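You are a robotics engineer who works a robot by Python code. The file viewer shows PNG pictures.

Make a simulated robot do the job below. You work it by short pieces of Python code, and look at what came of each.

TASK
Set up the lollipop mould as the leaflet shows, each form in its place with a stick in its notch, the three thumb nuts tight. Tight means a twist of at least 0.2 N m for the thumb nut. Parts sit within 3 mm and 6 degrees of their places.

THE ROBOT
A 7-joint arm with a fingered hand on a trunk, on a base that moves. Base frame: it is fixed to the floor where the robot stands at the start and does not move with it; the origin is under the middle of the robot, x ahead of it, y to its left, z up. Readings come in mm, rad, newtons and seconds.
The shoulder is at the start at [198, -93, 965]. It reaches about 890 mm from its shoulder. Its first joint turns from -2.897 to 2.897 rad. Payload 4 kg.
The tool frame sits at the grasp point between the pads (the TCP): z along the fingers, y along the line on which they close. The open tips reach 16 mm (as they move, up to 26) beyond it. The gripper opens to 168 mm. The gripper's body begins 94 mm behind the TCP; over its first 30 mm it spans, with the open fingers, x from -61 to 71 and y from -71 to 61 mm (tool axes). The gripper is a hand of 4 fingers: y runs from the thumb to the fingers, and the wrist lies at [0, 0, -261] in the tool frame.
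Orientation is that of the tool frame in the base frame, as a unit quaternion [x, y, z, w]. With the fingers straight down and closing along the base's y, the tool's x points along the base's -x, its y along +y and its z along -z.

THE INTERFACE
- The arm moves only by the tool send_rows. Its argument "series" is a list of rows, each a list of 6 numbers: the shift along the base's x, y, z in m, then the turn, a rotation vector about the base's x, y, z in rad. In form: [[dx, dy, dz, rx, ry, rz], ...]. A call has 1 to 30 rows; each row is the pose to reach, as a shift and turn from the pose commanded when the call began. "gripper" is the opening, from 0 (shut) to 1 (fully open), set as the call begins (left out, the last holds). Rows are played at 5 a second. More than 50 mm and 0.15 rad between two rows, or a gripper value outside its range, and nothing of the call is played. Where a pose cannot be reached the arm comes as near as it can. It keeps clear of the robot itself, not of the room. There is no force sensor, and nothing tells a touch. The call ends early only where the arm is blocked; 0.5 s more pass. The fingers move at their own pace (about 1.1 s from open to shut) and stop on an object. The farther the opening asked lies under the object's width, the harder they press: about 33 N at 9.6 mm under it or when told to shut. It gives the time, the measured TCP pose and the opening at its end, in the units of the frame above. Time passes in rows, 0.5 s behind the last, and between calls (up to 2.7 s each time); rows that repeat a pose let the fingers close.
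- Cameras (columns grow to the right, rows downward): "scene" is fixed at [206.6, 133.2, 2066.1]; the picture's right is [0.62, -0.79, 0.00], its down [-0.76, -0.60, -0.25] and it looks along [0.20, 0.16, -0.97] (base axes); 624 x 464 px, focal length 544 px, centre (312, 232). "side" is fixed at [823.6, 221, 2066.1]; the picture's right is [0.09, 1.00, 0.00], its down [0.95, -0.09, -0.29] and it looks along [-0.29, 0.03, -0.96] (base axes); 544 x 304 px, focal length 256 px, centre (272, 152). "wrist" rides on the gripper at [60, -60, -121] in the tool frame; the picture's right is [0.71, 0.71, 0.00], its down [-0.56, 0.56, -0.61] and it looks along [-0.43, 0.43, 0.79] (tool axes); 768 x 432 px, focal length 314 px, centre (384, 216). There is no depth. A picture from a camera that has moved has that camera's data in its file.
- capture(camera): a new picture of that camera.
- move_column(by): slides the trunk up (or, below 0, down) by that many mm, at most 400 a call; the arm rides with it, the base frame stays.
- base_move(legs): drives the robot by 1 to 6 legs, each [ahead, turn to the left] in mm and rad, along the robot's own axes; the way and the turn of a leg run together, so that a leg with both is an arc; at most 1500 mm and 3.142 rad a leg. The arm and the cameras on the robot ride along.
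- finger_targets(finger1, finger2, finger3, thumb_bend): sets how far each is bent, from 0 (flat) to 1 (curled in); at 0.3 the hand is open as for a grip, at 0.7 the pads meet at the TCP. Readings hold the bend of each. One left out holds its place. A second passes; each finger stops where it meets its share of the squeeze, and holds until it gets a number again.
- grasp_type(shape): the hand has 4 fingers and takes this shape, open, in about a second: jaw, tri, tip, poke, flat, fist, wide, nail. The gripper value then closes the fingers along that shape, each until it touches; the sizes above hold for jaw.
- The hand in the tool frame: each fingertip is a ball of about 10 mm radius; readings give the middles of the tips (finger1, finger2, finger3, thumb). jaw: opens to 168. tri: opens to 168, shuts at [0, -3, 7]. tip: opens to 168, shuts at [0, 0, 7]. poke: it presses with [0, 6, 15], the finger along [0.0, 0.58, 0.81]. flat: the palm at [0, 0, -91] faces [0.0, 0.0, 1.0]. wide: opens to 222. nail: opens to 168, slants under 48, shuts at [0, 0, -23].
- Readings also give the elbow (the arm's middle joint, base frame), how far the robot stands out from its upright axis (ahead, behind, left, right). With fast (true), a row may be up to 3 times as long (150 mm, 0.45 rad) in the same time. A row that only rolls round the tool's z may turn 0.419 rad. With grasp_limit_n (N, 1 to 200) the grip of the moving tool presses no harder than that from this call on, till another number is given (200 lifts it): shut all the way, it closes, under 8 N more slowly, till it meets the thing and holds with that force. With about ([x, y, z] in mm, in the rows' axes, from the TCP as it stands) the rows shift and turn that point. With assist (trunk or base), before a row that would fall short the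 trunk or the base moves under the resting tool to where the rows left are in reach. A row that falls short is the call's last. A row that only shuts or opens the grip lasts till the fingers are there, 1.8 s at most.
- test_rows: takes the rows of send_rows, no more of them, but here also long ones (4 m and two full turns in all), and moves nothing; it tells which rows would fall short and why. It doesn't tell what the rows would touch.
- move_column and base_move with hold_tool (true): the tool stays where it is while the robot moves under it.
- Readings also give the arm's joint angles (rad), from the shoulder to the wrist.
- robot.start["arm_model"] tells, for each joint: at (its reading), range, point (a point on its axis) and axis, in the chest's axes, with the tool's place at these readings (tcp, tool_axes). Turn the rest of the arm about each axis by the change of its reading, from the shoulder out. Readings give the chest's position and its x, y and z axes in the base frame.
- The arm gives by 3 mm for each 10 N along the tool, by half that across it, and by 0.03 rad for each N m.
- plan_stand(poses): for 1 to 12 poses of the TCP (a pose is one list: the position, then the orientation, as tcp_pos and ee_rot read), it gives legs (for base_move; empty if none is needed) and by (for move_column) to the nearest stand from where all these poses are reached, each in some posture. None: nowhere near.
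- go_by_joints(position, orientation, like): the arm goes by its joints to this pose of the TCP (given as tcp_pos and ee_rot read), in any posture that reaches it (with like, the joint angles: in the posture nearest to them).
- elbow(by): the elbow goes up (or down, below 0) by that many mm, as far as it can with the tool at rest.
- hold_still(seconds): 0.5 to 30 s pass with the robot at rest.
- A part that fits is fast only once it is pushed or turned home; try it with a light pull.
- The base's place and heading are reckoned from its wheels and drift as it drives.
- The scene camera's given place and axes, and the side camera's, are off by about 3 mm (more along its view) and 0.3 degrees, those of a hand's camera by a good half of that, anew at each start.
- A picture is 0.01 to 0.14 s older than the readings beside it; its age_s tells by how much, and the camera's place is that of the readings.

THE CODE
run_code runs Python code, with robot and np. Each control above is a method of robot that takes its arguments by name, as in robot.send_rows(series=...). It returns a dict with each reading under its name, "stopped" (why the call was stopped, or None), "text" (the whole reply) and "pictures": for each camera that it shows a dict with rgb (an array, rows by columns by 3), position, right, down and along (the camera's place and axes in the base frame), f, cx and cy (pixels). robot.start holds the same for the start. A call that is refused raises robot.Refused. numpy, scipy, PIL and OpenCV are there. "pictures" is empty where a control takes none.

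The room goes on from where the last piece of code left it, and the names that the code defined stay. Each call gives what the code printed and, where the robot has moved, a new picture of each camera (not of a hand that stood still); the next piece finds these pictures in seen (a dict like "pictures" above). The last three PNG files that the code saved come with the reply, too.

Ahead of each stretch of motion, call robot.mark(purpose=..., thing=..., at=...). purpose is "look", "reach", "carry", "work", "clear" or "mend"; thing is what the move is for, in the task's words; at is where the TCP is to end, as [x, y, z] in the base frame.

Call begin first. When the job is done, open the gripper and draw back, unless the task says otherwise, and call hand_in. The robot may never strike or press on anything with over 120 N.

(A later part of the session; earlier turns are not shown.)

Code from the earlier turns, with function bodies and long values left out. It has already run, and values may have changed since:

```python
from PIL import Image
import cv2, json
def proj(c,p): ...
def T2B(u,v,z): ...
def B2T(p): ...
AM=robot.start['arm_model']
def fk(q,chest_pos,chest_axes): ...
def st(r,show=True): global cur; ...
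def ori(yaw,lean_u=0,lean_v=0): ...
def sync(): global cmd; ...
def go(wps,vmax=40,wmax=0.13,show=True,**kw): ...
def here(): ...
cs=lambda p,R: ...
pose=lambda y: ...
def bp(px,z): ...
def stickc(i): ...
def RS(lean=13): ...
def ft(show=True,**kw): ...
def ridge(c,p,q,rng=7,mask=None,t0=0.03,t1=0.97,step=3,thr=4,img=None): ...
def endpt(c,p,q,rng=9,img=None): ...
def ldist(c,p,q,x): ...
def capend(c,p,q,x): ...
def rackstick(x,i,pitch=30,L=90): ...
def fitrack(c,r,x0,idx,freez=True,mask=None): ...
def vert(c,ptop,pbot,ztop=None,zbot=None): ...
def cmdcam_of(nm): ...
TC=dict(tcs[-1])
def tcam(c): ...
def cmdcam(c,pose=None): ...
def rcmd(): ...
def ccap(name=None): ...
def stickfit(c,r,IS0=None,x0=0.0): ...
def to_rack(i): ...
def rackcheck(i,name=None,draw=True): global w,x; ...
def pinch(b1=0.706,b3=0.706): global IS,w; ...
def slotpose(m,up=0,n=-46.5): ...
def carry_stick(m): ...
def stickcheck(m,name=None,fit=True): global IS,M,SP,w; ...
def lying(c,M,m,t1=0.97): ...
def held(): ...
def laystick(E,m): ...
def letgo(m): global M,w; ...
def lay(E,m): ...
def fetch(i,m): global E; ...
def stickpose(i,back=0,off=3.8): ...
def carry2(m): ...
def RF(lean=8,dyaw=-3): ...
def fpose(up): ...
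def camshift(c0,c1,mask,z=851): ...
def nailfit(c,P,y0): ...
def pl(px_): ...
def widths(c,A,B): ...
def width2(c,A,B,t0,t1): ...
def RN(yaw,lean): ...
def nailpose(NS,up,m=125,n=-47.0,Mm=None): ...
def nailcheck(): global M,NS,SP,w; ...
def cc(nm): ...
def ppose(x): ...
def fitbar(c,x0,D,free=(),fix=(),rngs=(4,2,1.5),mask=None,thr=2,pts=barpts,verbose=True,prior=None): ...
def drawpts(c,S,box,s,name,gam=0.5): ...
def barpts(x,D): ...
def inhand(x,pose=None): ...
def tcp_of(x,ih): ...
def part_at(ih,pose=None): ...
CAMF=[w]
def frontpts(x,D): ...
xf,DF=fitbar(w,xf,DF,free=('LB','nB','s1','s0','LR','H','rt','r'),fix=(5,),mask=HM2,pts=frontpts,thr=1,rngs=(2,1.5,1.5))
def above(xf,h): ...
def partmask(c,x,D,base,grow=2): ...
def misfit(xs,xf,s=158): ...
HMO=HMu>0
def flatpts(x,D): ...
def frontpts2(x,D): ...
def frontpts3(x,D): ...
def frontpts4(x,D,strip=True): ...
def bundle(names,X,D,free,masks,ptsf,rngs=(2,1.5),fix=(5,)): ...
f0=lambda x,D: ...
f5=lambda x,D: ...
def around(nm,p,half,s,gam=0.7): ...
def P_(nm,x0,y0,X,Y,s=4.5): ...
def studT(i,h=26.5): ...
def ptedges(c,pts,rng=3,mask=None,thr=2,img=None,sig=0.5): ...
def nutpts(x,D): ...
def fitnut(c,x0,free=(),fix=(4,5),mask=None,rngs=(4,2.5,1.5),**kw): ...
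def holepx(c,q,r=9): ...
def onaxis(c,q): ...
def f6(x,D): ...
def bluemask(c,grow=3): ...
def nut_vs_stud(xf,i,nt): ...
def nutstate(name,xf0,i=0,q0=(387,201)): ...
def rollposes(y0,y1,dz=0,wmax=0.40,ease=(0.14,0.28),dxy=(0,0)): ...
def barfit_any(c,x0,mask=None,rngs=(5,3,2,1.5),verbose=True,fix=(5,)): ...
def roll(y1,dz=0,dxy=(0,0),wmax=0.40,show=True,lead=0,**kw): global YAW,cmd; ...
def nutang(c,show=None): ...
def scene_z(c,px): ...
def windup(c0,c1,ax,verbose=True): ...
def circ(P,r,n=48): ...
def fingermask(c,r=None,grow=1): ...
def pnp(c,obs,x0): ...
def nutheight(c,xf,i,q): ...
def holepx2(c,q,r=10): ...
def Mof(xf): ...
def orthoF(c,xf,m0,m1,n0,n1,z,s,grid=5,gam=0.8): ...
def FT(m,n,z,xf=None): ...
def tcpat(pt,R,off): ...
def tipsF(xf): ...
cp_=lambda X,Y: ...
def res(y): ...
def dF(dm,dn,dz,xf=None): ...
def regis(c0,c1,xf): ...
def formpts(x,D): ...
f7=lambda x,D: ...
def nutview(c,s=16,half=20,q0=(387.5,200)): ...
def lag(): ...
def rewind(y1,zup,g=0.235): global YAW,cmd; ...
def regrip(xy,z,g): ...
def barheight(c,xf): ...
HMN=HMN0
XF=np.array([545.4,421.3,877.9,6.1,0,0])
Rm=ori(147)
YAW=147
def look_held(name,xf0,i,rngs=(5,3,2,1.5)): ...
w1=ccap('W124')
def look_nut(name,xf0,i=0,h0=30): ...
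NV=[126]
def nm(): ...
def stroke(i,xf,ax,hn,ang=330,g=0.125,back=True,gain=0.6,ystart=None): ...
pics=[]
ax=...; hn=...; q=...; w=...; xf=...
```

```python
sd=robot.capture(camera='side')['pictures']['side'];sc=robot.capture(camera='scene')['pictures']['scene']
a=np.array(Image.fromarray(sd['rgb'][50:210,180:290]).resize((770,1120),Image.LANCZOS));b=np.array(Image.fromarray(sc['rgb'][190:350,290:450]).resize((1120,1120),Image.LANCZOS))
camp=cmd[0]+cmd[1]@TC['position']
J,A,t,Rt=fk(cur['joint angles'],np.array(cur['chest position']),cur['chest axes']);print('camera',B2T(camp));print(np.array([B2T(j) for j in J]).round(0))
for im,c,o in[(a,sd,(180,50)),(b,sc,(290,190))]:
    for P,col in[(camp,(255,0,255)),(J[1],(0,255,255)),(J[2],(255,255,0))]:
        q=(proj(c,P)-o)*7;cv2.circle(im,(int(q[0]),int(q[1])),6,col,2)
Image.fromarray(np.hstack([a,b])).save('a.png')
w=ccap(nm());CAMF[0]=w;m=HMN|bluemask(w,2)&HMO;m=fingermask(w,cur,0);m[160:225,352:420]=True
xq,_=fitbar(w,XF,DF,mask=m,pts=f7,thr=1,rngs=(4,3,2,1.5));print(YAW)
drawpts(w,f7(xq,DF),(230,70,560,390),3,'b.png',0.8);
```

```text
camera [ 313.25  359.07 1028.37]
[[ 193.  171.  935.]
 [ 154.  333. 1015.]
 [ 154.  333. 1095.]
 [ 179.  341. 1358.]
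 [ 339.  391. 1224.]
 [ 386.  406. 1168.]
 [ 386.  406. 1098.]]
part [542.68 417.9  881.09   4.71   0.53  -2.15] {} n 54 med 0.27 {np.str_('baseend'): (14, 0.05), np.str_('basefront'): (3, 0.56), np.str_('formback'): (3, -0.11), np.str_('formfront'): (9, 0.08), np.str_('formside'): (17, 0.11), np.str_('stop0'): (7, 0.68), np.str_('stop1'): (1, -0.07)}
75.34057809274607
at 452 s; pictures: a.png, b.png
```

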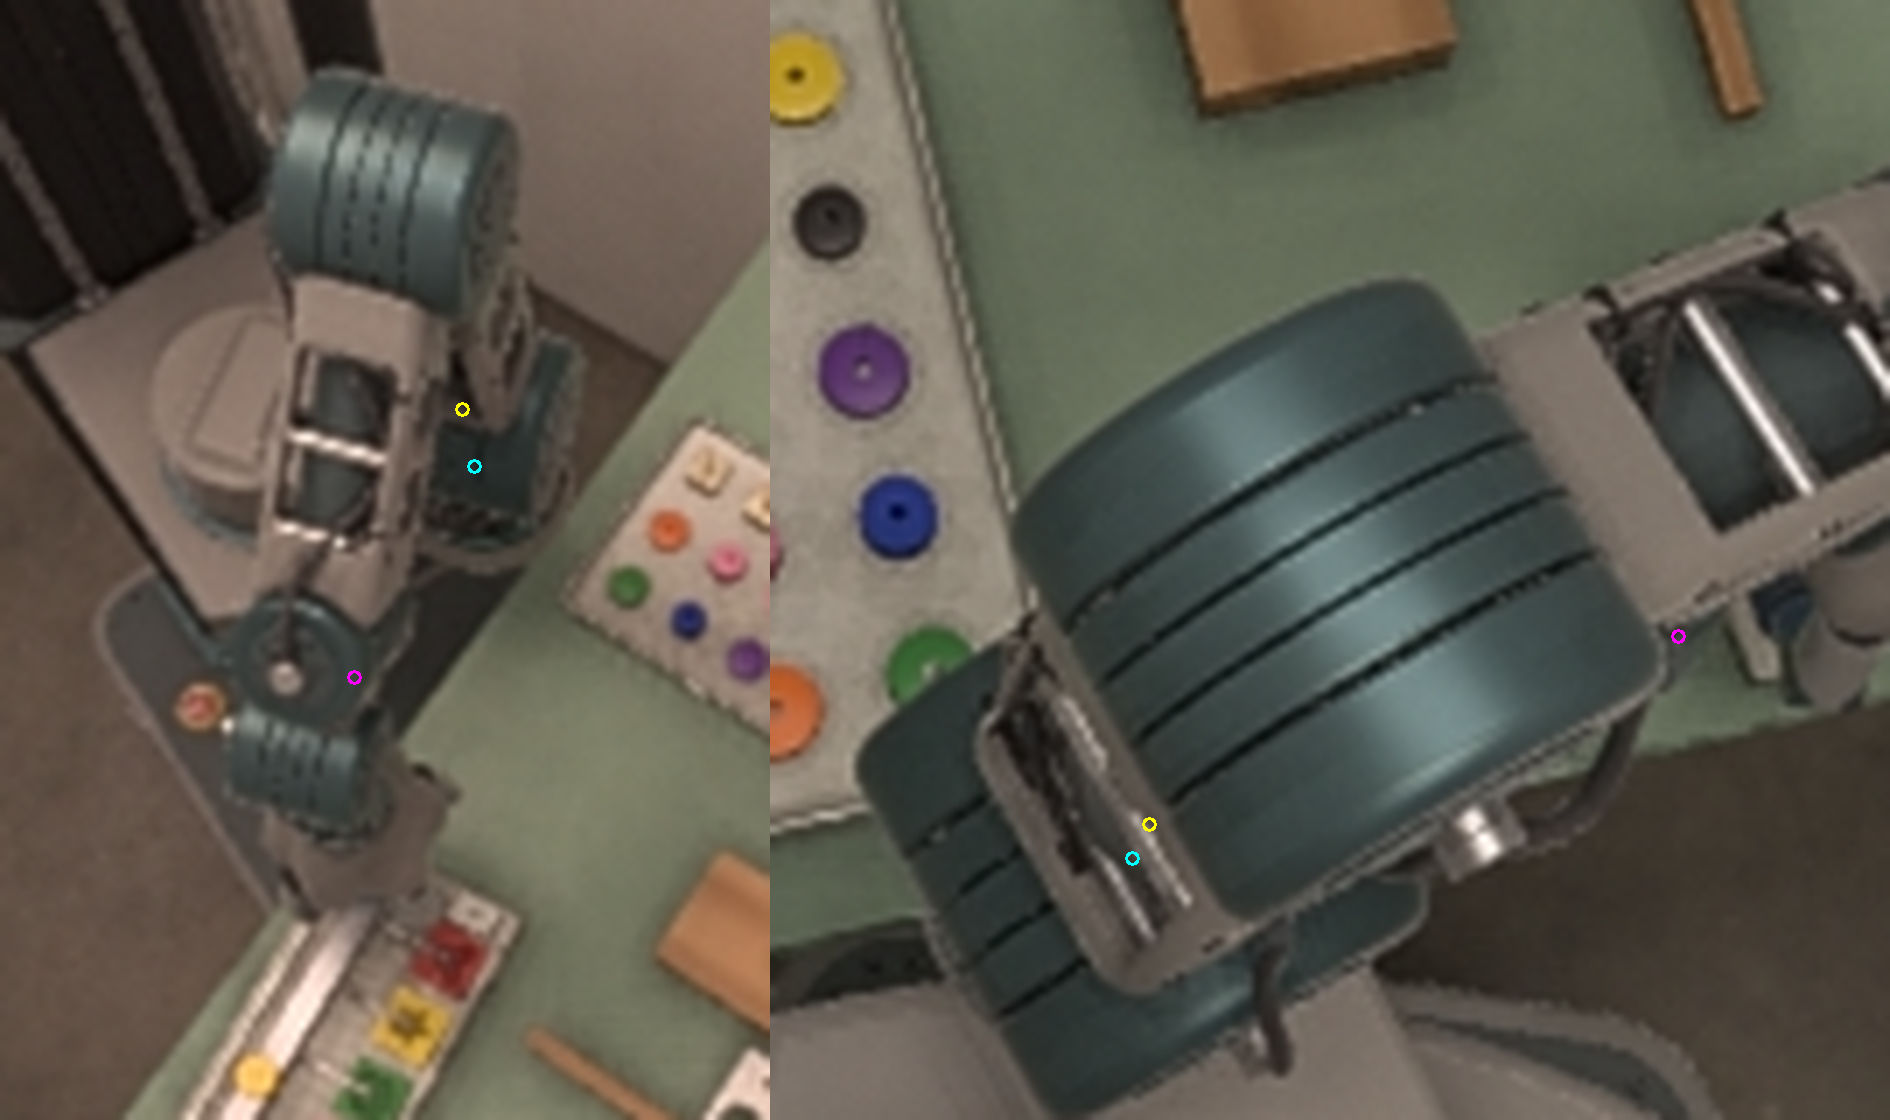

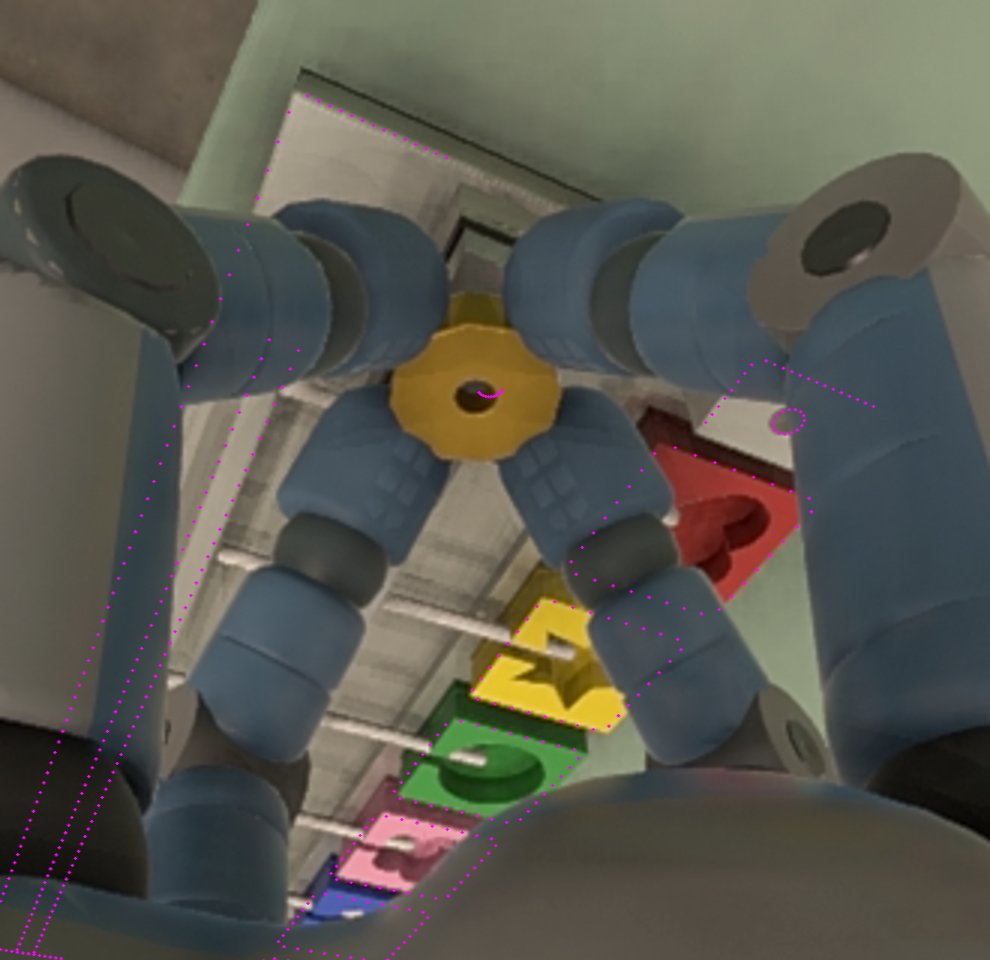

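```python
robot.mark(purpose='mend',thing='thumb nut',at=T2B(387.7,404.5,932).tolist())
h=here()
go([(np.array([387.5,405,h[2]+7]),ori(YAW)),(np.array([387.7,404.5,926]),ori(100)),(np.array([387.7,404.5,933]),ori(150))],vmax=8,wmax=0.14,gripper=0.235);YAW=150
r=robot.base_move(legs=[[-80,0]],hold_tool=True);st(r);print(r['text'][-300:])
print(B2T(cmd[0]),B2T(cur['tcp_pos']));lag()
```

```text
t 454.7 stop None | tcpT [389.07 404.76 932.9 ] z [-0.  0. -1.] y [-0.87  0.49  0.  ] gap 38.5
  q [-0.55  1.46 -0.13  2.44 -0.01  0.84 -2.32] bend [0.61, 0.61, 0.61, 0.61] tips [[27.8, 0.4, 6.3], [0.7, 29.3, 6.7], [-29.1, -0.3, 5.7], [0.2, -29.1, 7.6]] trunk [-579.0, 11.0] base [204.5, -23.0, 0.513]
t 457.4 stop stopped in leg 1: the robot was blocked; the commanded pose is now the measured one | tcpT [386.54 405.78 947.  ] z [-0.  0. -1.] y [-0.87  0.49  0.  ] gap 38.5
  q [-0.55  1.45 -0.14  2.43 -0.01  0.86 -2.31] bend [0.61, 0.61, 0.61, 0.61] tips [[27.8, 0.4, 6.3], [0.7, 29.3, 6.7], [-29.1, -0.3, 5.7], [0.2, -29.1, 7.6]] trunk [-588.0, 2.0] base [202.4, -21.1, 0.512]
 2.0]
robot x, y, heading: [202.4, -21.1, 0.512]
stands out: [428.0, 261.0, 267.0, 267.0]
chest position: [203.7, -22.4, 1104.3]
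chest axes: [[0.8719, 0.4898, 0.0], [-0.4898, 0.8719, -0.0002], [-0.0001, 0.0001, 1.0]]
stopped in leg 1: the robot was blocked; the commanded pose is now the measured one
[387.7 404.5 933. ] [386.54 405.78 947.  ]
lag deg [0.21 0.15 0.43]
at 457 s; pictures: scene, wrist, side
```

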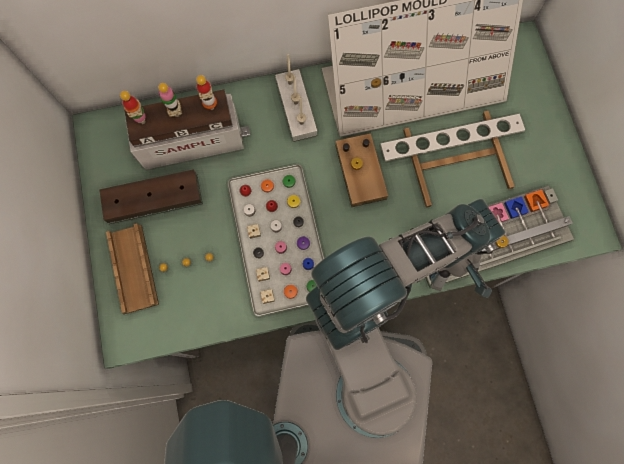

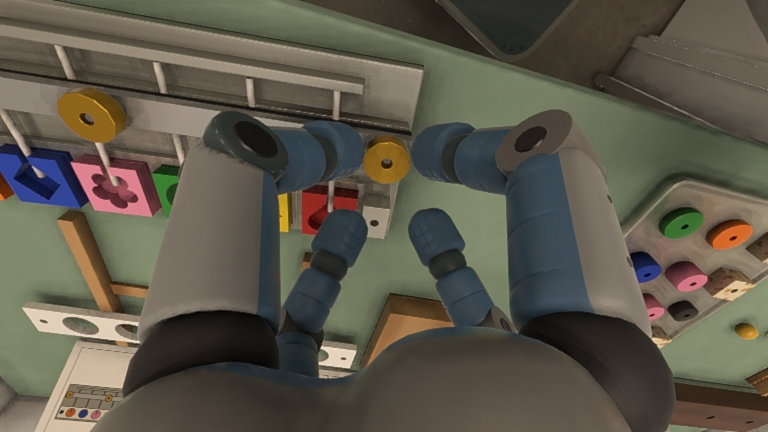

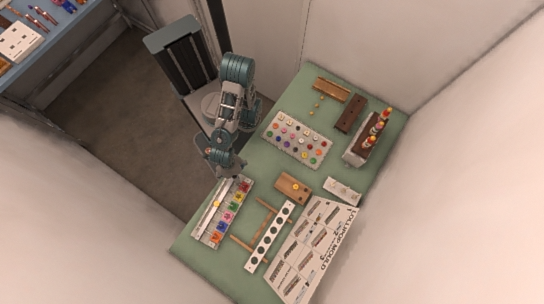

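```python
sync();print(r['text'])
sd=robot.capture(camera='side')['pictures']['side'];sc=robot.capture(camera='scene')['pictures']['scene']
def drawbase(c,s,box,name):
    x,y,a=cur['robot x, y, heading'];ex=np.array([np.cos(a),np.sin(a),0]);ey=np.array([-np.sin(a),np.cos(a),0]);o=np.array([x,y,0])
    im=drawpts(c,[],box,s,None,0.6).copy()
    for z,col in[(0,(255,0,255)),(300,(0,255,255))]:
        P=[o+ex*i+ey*j+[0,0,z] for i,j in[(262,267),(262,-267),(-262,-267),(-262,267),(262,267)]]
        for p,q in zip(P[:-1],P[1:]): cv2.line(im,tuple(int(v) for v in (proj(c,p)-box[:2])*s),tuple(int(v) for v in (proj(c,q)-box[:2])*s),col,1)
    Image.fromarray(im).save(name)
drawbase(sd,3.5,(0,0,544,304),'a.png');drawbase(sc,2.5,(0,0,624,464),'b.png')
```

```text
time: 457.4
tcp_pos: [556.6, 65.3, 947.0]
ee_rot: [-0.18, 0.984, 0.002, -0.001]
finger_gap: 38.5
shape: jaw
bend: [0.61, 0.61, 0.61, 0.61]
fingertips: [[27.8, 0.4, 6.3], [0.7, 29.3, 6.7], [-29.1, -0.3, 5.7], [0.2, -29.1, 7.6]]
joint angles: [-0.553, 1.449, -0.14, 2.428, -0.005, 0.857, -2.313]
elbow: [336.1, 150.2, 1370.1]
trunk travel left (down, up): [-588.0, 2.0]
robot x, y, heading: [202.4, -21.1, 0.512]
stands out: [428.0, 261.0, 267.0, 267.0]
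chest position: [203.7, -22.4, 1104.3]
chest axes: [[0.8719, 0.4898, 0.0], [-0.4898, 0.8719, -0.0002], [-0.0001, 0.0001, 1.0]]
stopped in leg 1: the robot was blocked; the commanded pose is now the measured one
at 457 s; pictures: a.png, b.png
```

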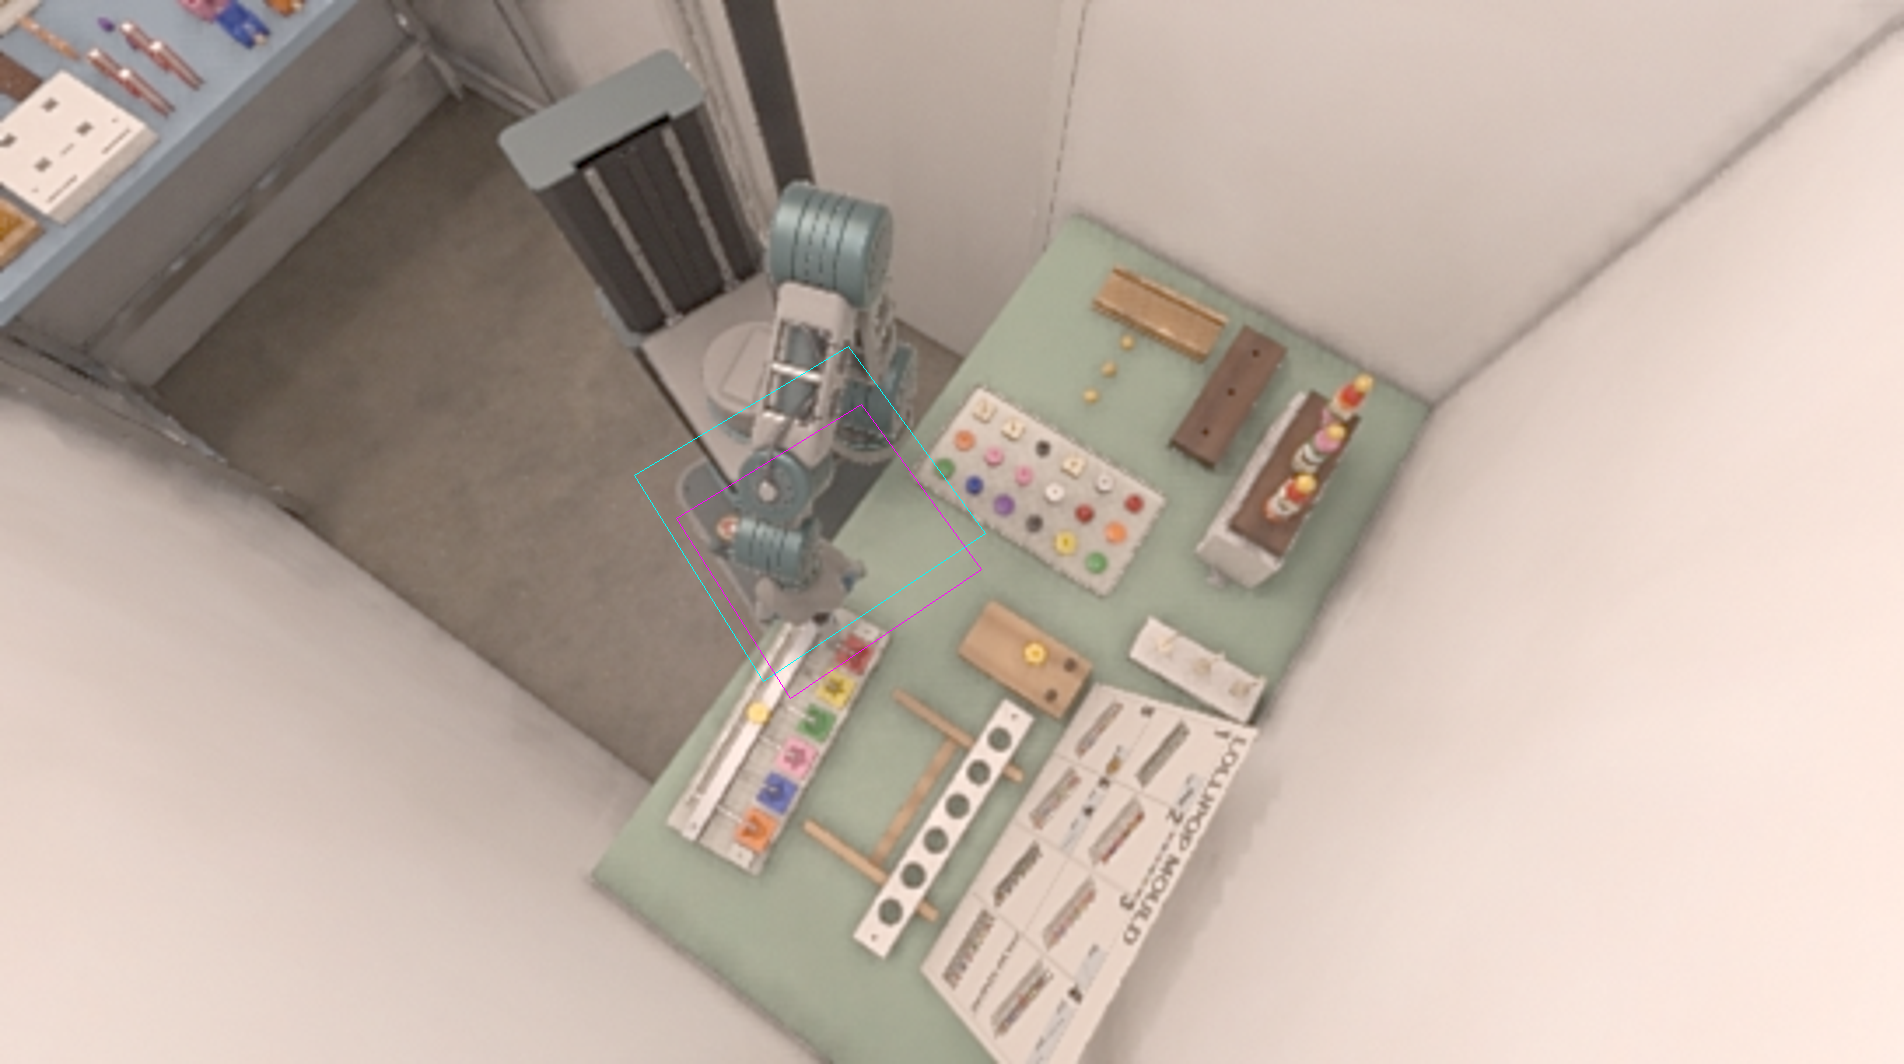

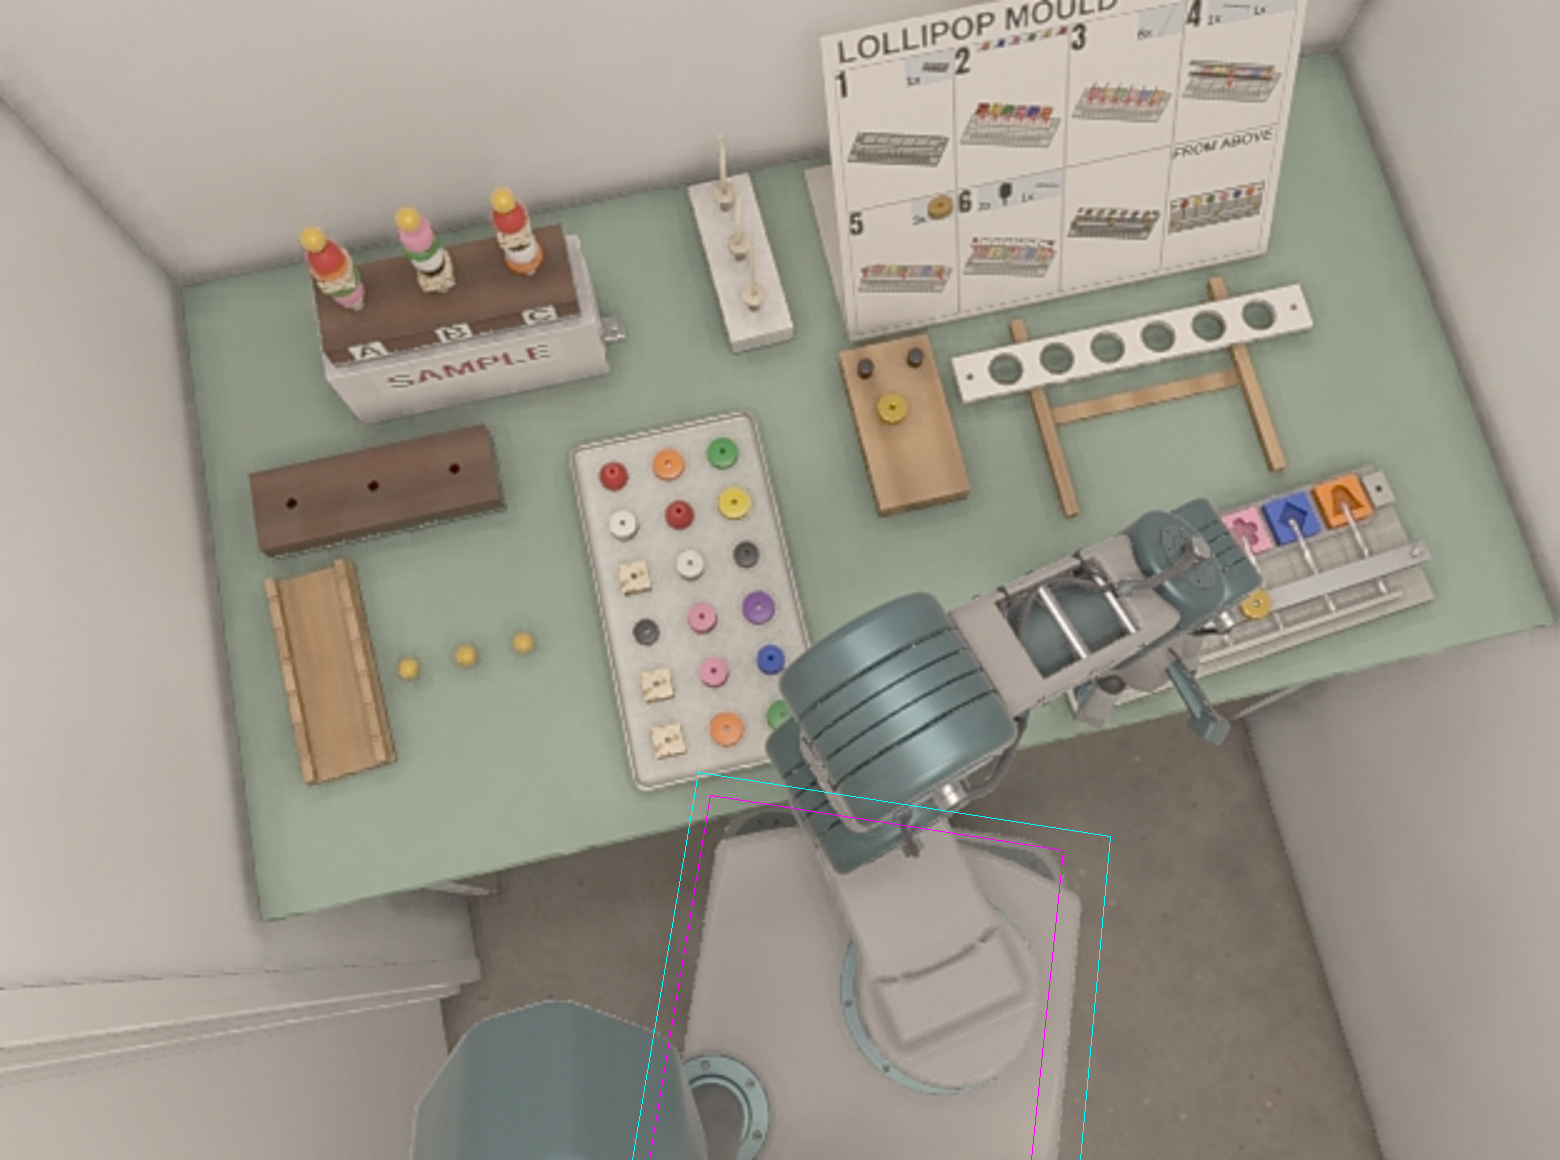

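```python
r=robot.base_move(legs=[[-75,0]],hold_tool=True);st(r);print(r['text'][-200:]);sync();print(here())
```

```text
t 459.6 stop None | tcpT [388.83 405.21 947.1 ] z [-0.  0. -1.] y [-0.87  0.49  0.  ] gap 38.5
  q [-0.55  1.24  0.05  2.22 -0.01  0.88 -2.11] bend [0.61, 0.61, 0.61, 0.61] tips [[27.8, 0.4, 6.3], [0.7, 29.3, 6.7], [-29.1, -0.3, 5.7], [0.2, -29.1, 7.6]] trunk [-588.0, 2.0] base [132.9, -61.1, 0.515]
eading: [132.9, -61.1, 0.515]
stands out: [504.0, 258.0, 267.0, 267.0]
chest position: [137.4, -59.2, 1103.4]
chest axes: [[0.8721, 0.4893, -0.0003], [-0.4893, 0.8721, -0.0001], [0.0002, 0.0003, 1.0]]
[388.83 405.21 947.1 ]
at 460 s; pictures: scene, wrist, side
```

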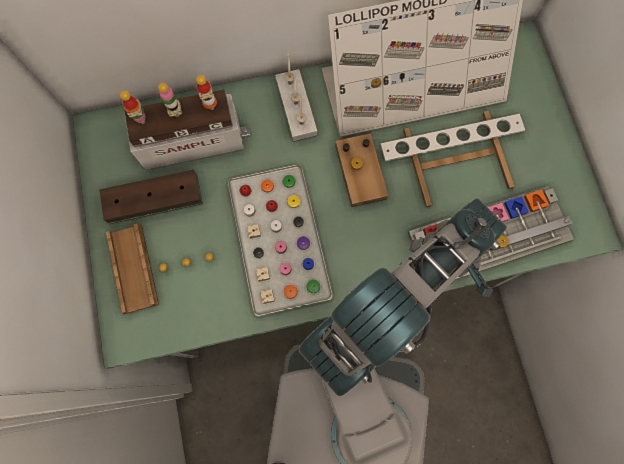

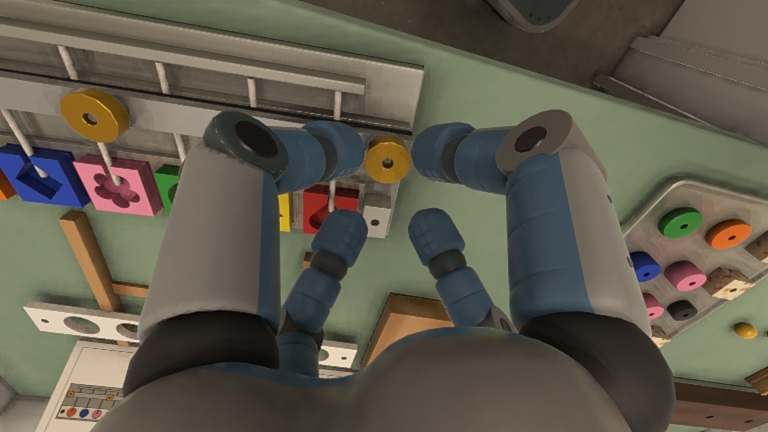

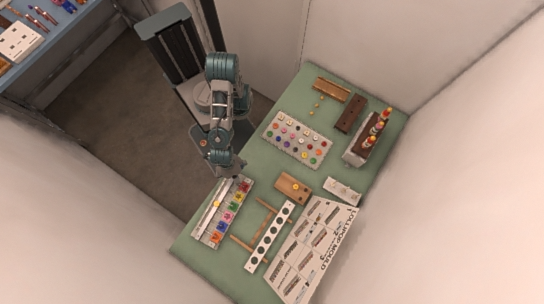

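```python
import inspect
print(here())
print(cmd)
print(cur.keys())
```

```text
[388.83 405.21 947.1 ]
(array([558. ,  63.4, 947.1]), array([[-0.94, -0.35, -0.  ],
       [-0.35,  0.94,  0.  ],
       [ 0.  ,  0.  , -1.  ]]))
dict_keys(['stopped', 'text', 'time', 'tcp_pos', 'ee_rot', 'finger_gap', 'shape', 'bend', 'fingertips', 'joint angles', 'elbow', 'trunk travel left (down, up)', 'robot x, y, heading', 'stands out', 'chest position', 'chest axes', 'pictures'])
at 460 s; pictures: none, as the robot has not moved
```

```python
w=ccap(nm());Image.fromarray(w['rgb']).save('w.png')
print(cur['text'])
print(AM['range'])
```

```text
time: 459.6
tcp_pos: [558.0, 63.4, 947.1]
ee_rot: [-0.18, 0.984, 0.002, -0.001]
finger_gap: 38.5
shape: jaw
bend: [0.61, 0.61, 0.61, 0.61]
fingertips: [[27.8, 0.4, 6.3], [0.7, 29.3, 6.7], [-29.1, -0.3, 5.7], [0.2, -29.1, 7.6]]
joint angles: [-0.545, 1.237, 0.047, 2.222, -0.005, 0.876, -2.108]
elbow: [318.3, 106.8, 1363.0]
trunk travel left (down, up): [-588.0, 2.0]
robot x, y, heading: [132.9, -61.1, 0.515]
stands out: [504.0, 258.0, 267.0, 267.0]
chest position: [137.4, -59.2, 1103.4]
chest axes: [[0.8721, 0.4893, -0.0003], [-0.4893, 0.8721, -0.0001], [0.0002, 0.0003, 1.0]]
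[[-2.86234, 2.86234], [-2.35619, 2.35619], [-1.46608, 2.05949], [0.03491, 2.56563], [-1.46608, 1.46608], [-2.00713, 2.00713], [-3.00197, 3.00197]]
at 460 s; pictures: w.png
```

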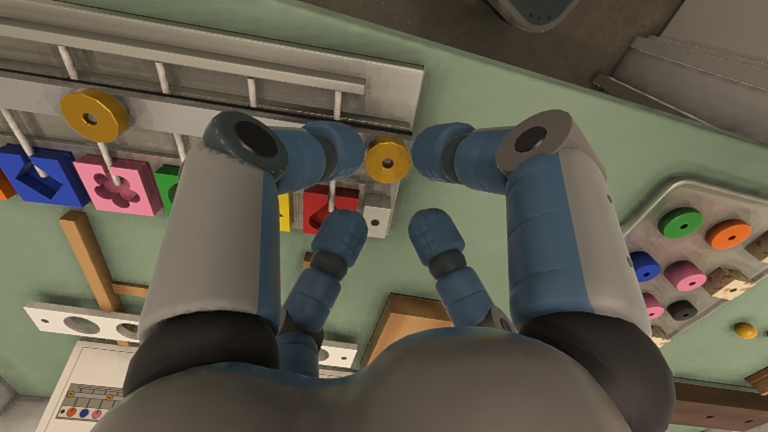

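```python
out=look_nut(nm(),XF,-1,30.7)
w,xf,ax,hn,q=out
drawpts(w,f7(xf,DF),(0,0,500,300),2.5,'a.png',0.7)
Image.fromarray(nutview(w,q0=q)).save('b.png')
print(YAW, cmd[1], B2T(cmd[1][:,1]))
```

```text
nut top over rail 29.69, over bar 16.19, miss 0.36
mould [545.93 422.38 879.44   6.16  -0.09   0.48] hand axis off stud, height over bar [ 0.55  0.47 53.91]
150 [[-0.94 -0.35 -0.  ]
 [-0.35  0.94  0.  ]
 [ 0.    0.   -1.  ]] [-0.87  0.49  0.  ]
at 460 s; pictures: a.png, b.png
```

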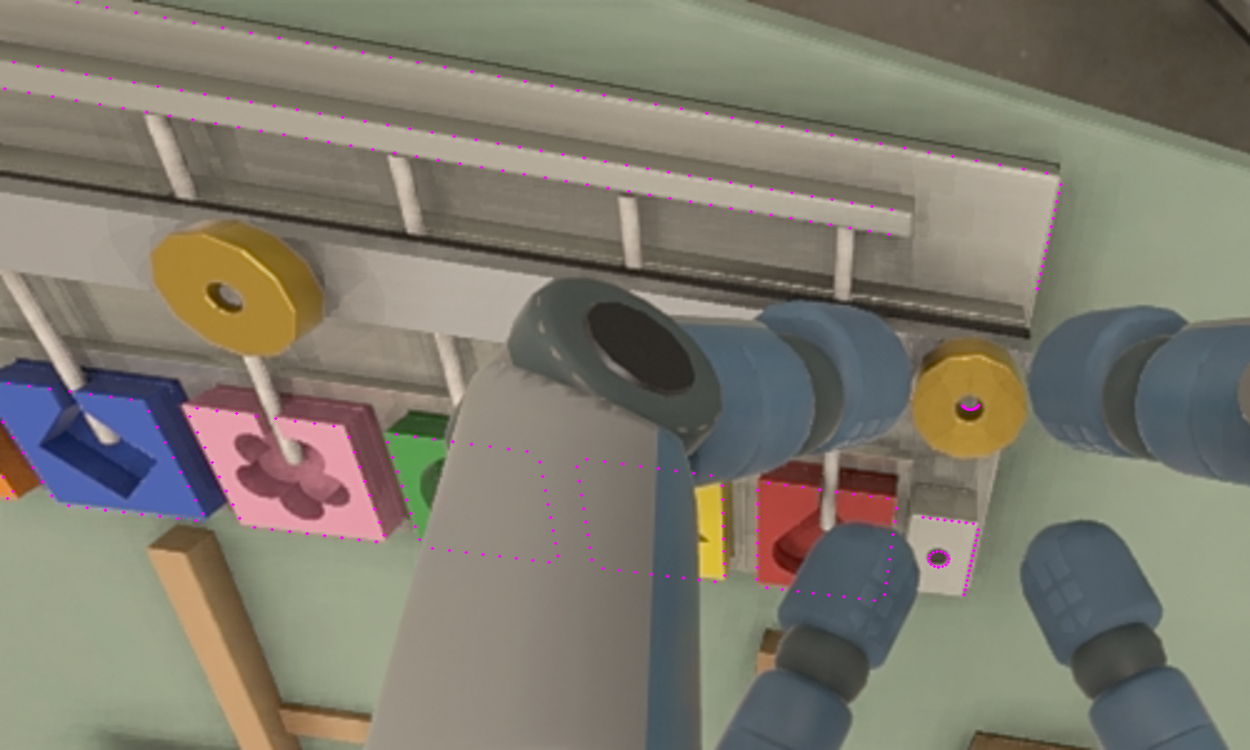

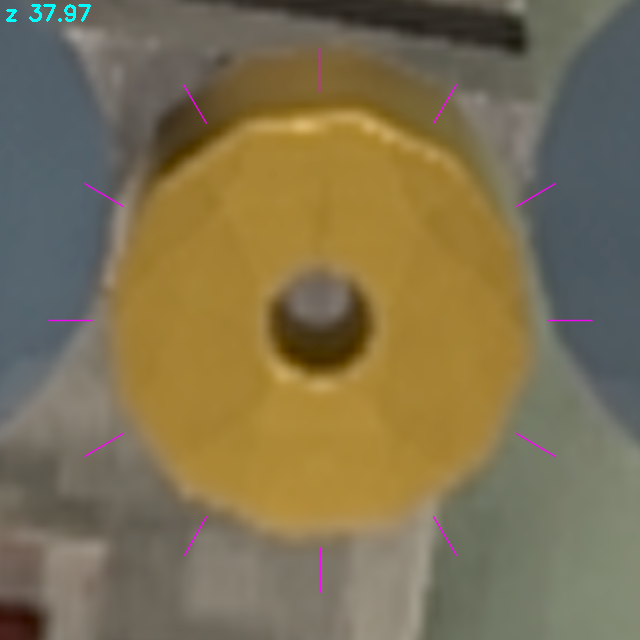

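```python
tgt=here()+dF(-0.5,-0.4,-30)
robot.mark(purpose='reach',thing='left thumb nut',at=[float(x) for x in T2B(*tgt)])
go([(tgt,ori(172))],vmax=25);YAW=172
out=look_nut(nm(),xf,-1,30.5)
w,xf,ax,hn,q=out
Image.fromarray(nutview(w,q0=q)).save('b.png')
```

```text
t 461.0 stop None | tcpT [387.88 404.95 914.9 ] z [ 0.  0. -1.] y [-0.99  0.14 -0.  ] gap 38.5
  q [-0.52  1.2   0.1   2.29 -0.    0.75 -2.48] bend [0.61, 0.61, 0.61, 0.61] tips [[27.8, 0.4, 6.3], [0.7, 29.3, 6.7], [-29.1, -0.3, 5.7], [0.2, -29.1, 7.6]] trunk [-588.0, 2.0] base [133.1, -61.0, 0.515]
nut top over rail 29.80, over bar 16.30, miss 0.24
mould [546.9  422.83 878.93   5.96   0.48   0.13] hand axis off stud, height over bar [-0.61 -1.06 26.01]
at 461 s; pictures: scene, wrist, side, b.png
```

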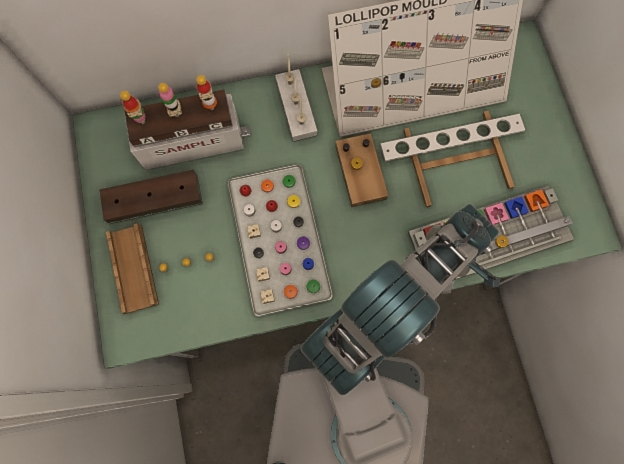

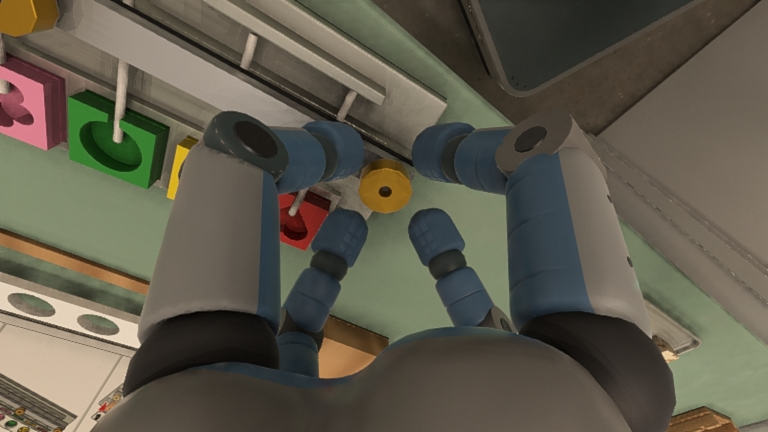

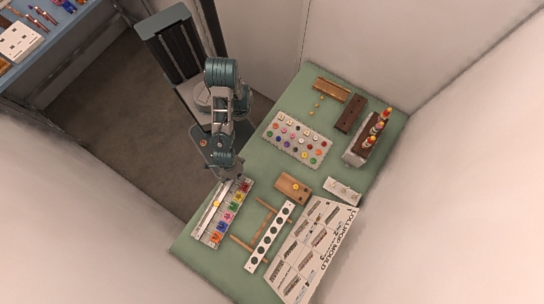

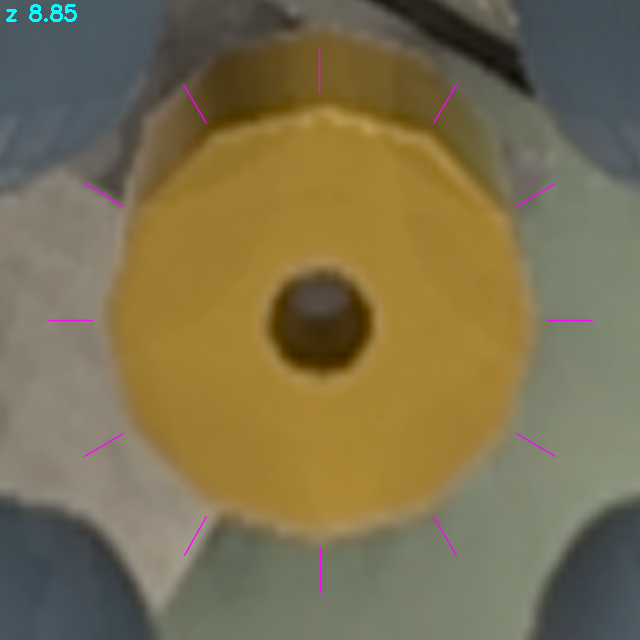

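```python
def stroke2(i,xf,ax,hn,y1,yback,g=0.125,gain=0.6,want=None):
    h=here();want=want or max(hn-13.5+3,20);tgt=h+dF(-gain*ax[0],-gain*ax[1],want-ax[2]);zup=tgt[2]+4.5;ang=YAW-y1
    regrip(tgt[:2],tgt[2],g);w0=ccap(nm());z0=onaxis(w0,holepx2(w0,(387.5,197)))[2];print('nut top in hand',z0.round(2),'-> hand over bar',(z0+hn-13.5).round(2))
    up=max(0,18.3-(z0+hn-13.5))
    r=roll(y1,dz=up,wmax=0.38,show=False);w1=ccap(nm());l=lag();print('J',cur['joint angles'],cur['trunk travel left (down, up)'],'z',cur['tcp_pos'][2])
    ims=[nutview(w0),nutview(w1)]
    if r['stopped'] or l>0.6 or yback is None: return None,ims
    rewind(yback,zup+up);out=look_nut(nm(),xf,i,hn-ang/360);ims.append(nutview(out[0],q0=out[4]));return out,ims
robot.mark(purpose='work',thing='left thumb nut',at=[float(x) for x in cmd[0]-[0,0,6]])
out,ims=stroke2(-1,xf,ax,30.2,-138,192)
Image.fromarray(np.hstack(ims)).save('b.png')
```

```text
nut top in hand 1.62 -> hand over bar 18.32
lag deg [ 0.08 -0.08 -0.36]
J [-0.723, 1.433, 0.229, 2.15, -0.002, 0.764, 2.908] [-588.0, 2.0] z 909.5
t 471.5 stop None | tcpT [388.11 404.36 914.  ] z [-0.   -0.01 -1.  ] y [-0.98 -0.21  0.01] gap 39.1
  q [-0.49  1.17  0.11  2.29  0.    0.75 -2.82] bend [0.61, 0.61, 0.61, 0.61] tips [[29.3, -0.1, 6.8], [0.4, 30.0, 7.0], [-29.0, 0.2, 6.0], [0.5, -30.1, 7.1]] trunk [-588.0, 2.0] base [133.1, -61.0, 0.515]
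nut top over rail 29.32, over bar 15.82, miss 0.15
mould [545.52 422.51 879.82   6.04   0.22   0.6 ] hand axis off stud, height over bar [ 0.8   0.45 22.87]
at 472 s; pictures: scene, wrist, side, b.png
```

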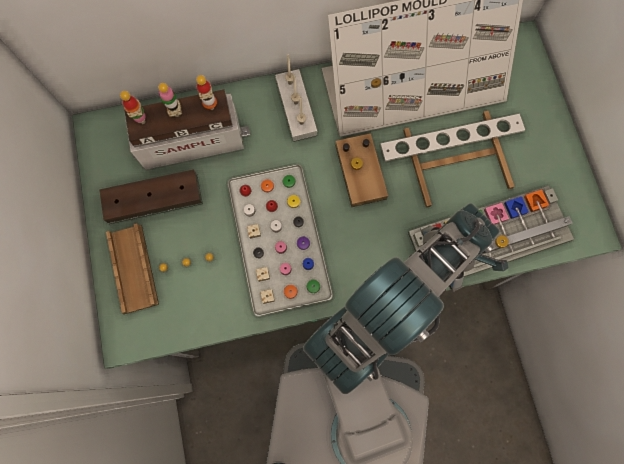

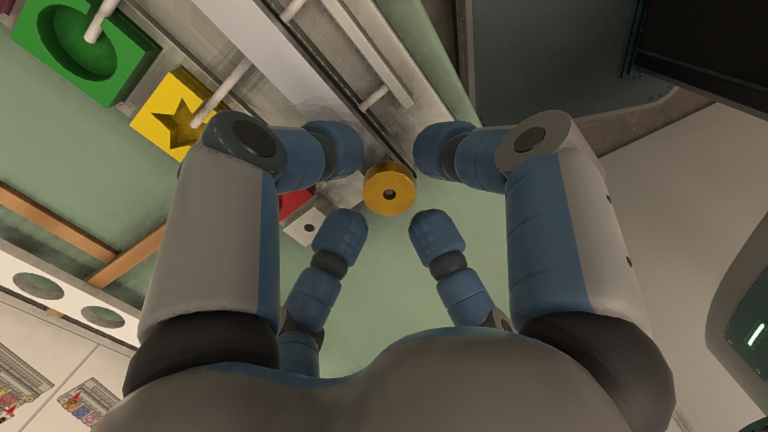

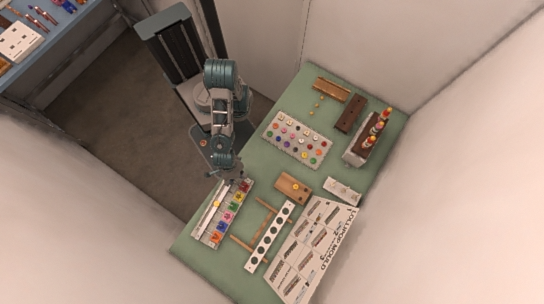

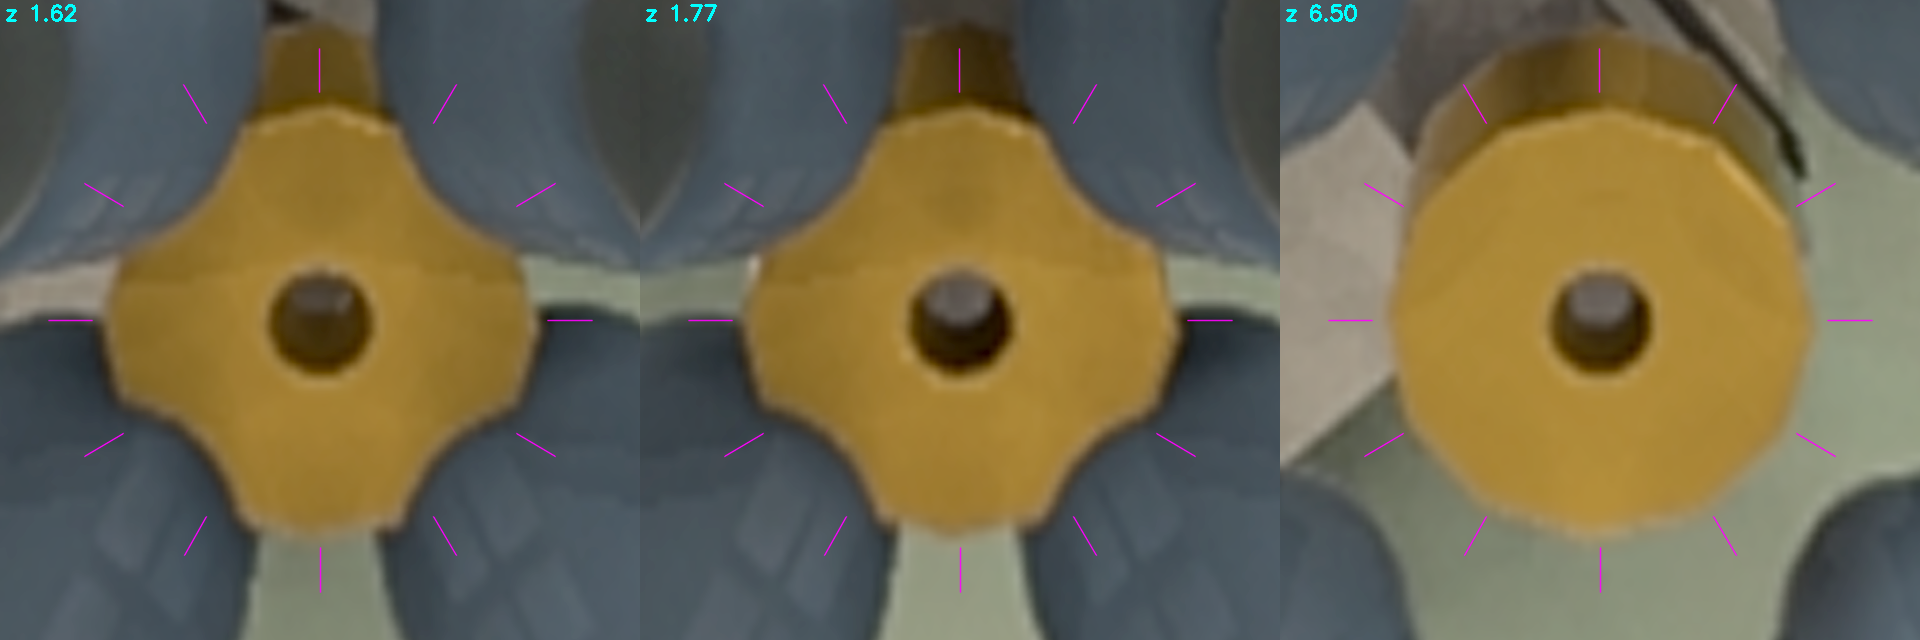

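```python
w,xf,ax,hn,q=out
out,ims=stroke2(-1,xf,ax,29.5,-138,192,want=19.6)
Image.fromarray(np.hstack(ims)).save('b.png')
```

```text
nut top in hand 3.33 -> hand over bar 19.33
lag deg [0.08 0.08 0.13]
J [-0.686, 1.393, 0.206, 2.173, 0.0, 0.766, 2.904] [-588.0, 2.0] z 910.1
t 482.5 stop None | tcpT [387.19 404.37 915.8 ] z [ 0. -0. -1.] y [-0.98 -0.21  0.  ] gap 38.7
  q [-0.48  1.15  0.09  2.31  0.    0.75 -2.81] bend [0.61, 0.61, 0.61, 0.61] tips [[29.7, -0.3, 5.9], [-0.4, 28.9, 7.3], [-28.9, -0.6, 6.7], [0.4, -28.8, 6.8]] trunk [-588.0, 2.0] base [133.1, -61.0, 0.515]
nut top over rail 28.58, over bar 15.08, miss 0.17
mould [546.84 421.88 878.69   5.96   0.07   0.65] hand axis off stud, height over bar [-1.02  0.78 24.8 ]
at 482 s; pictures: scene, wrist, side, b.png
```

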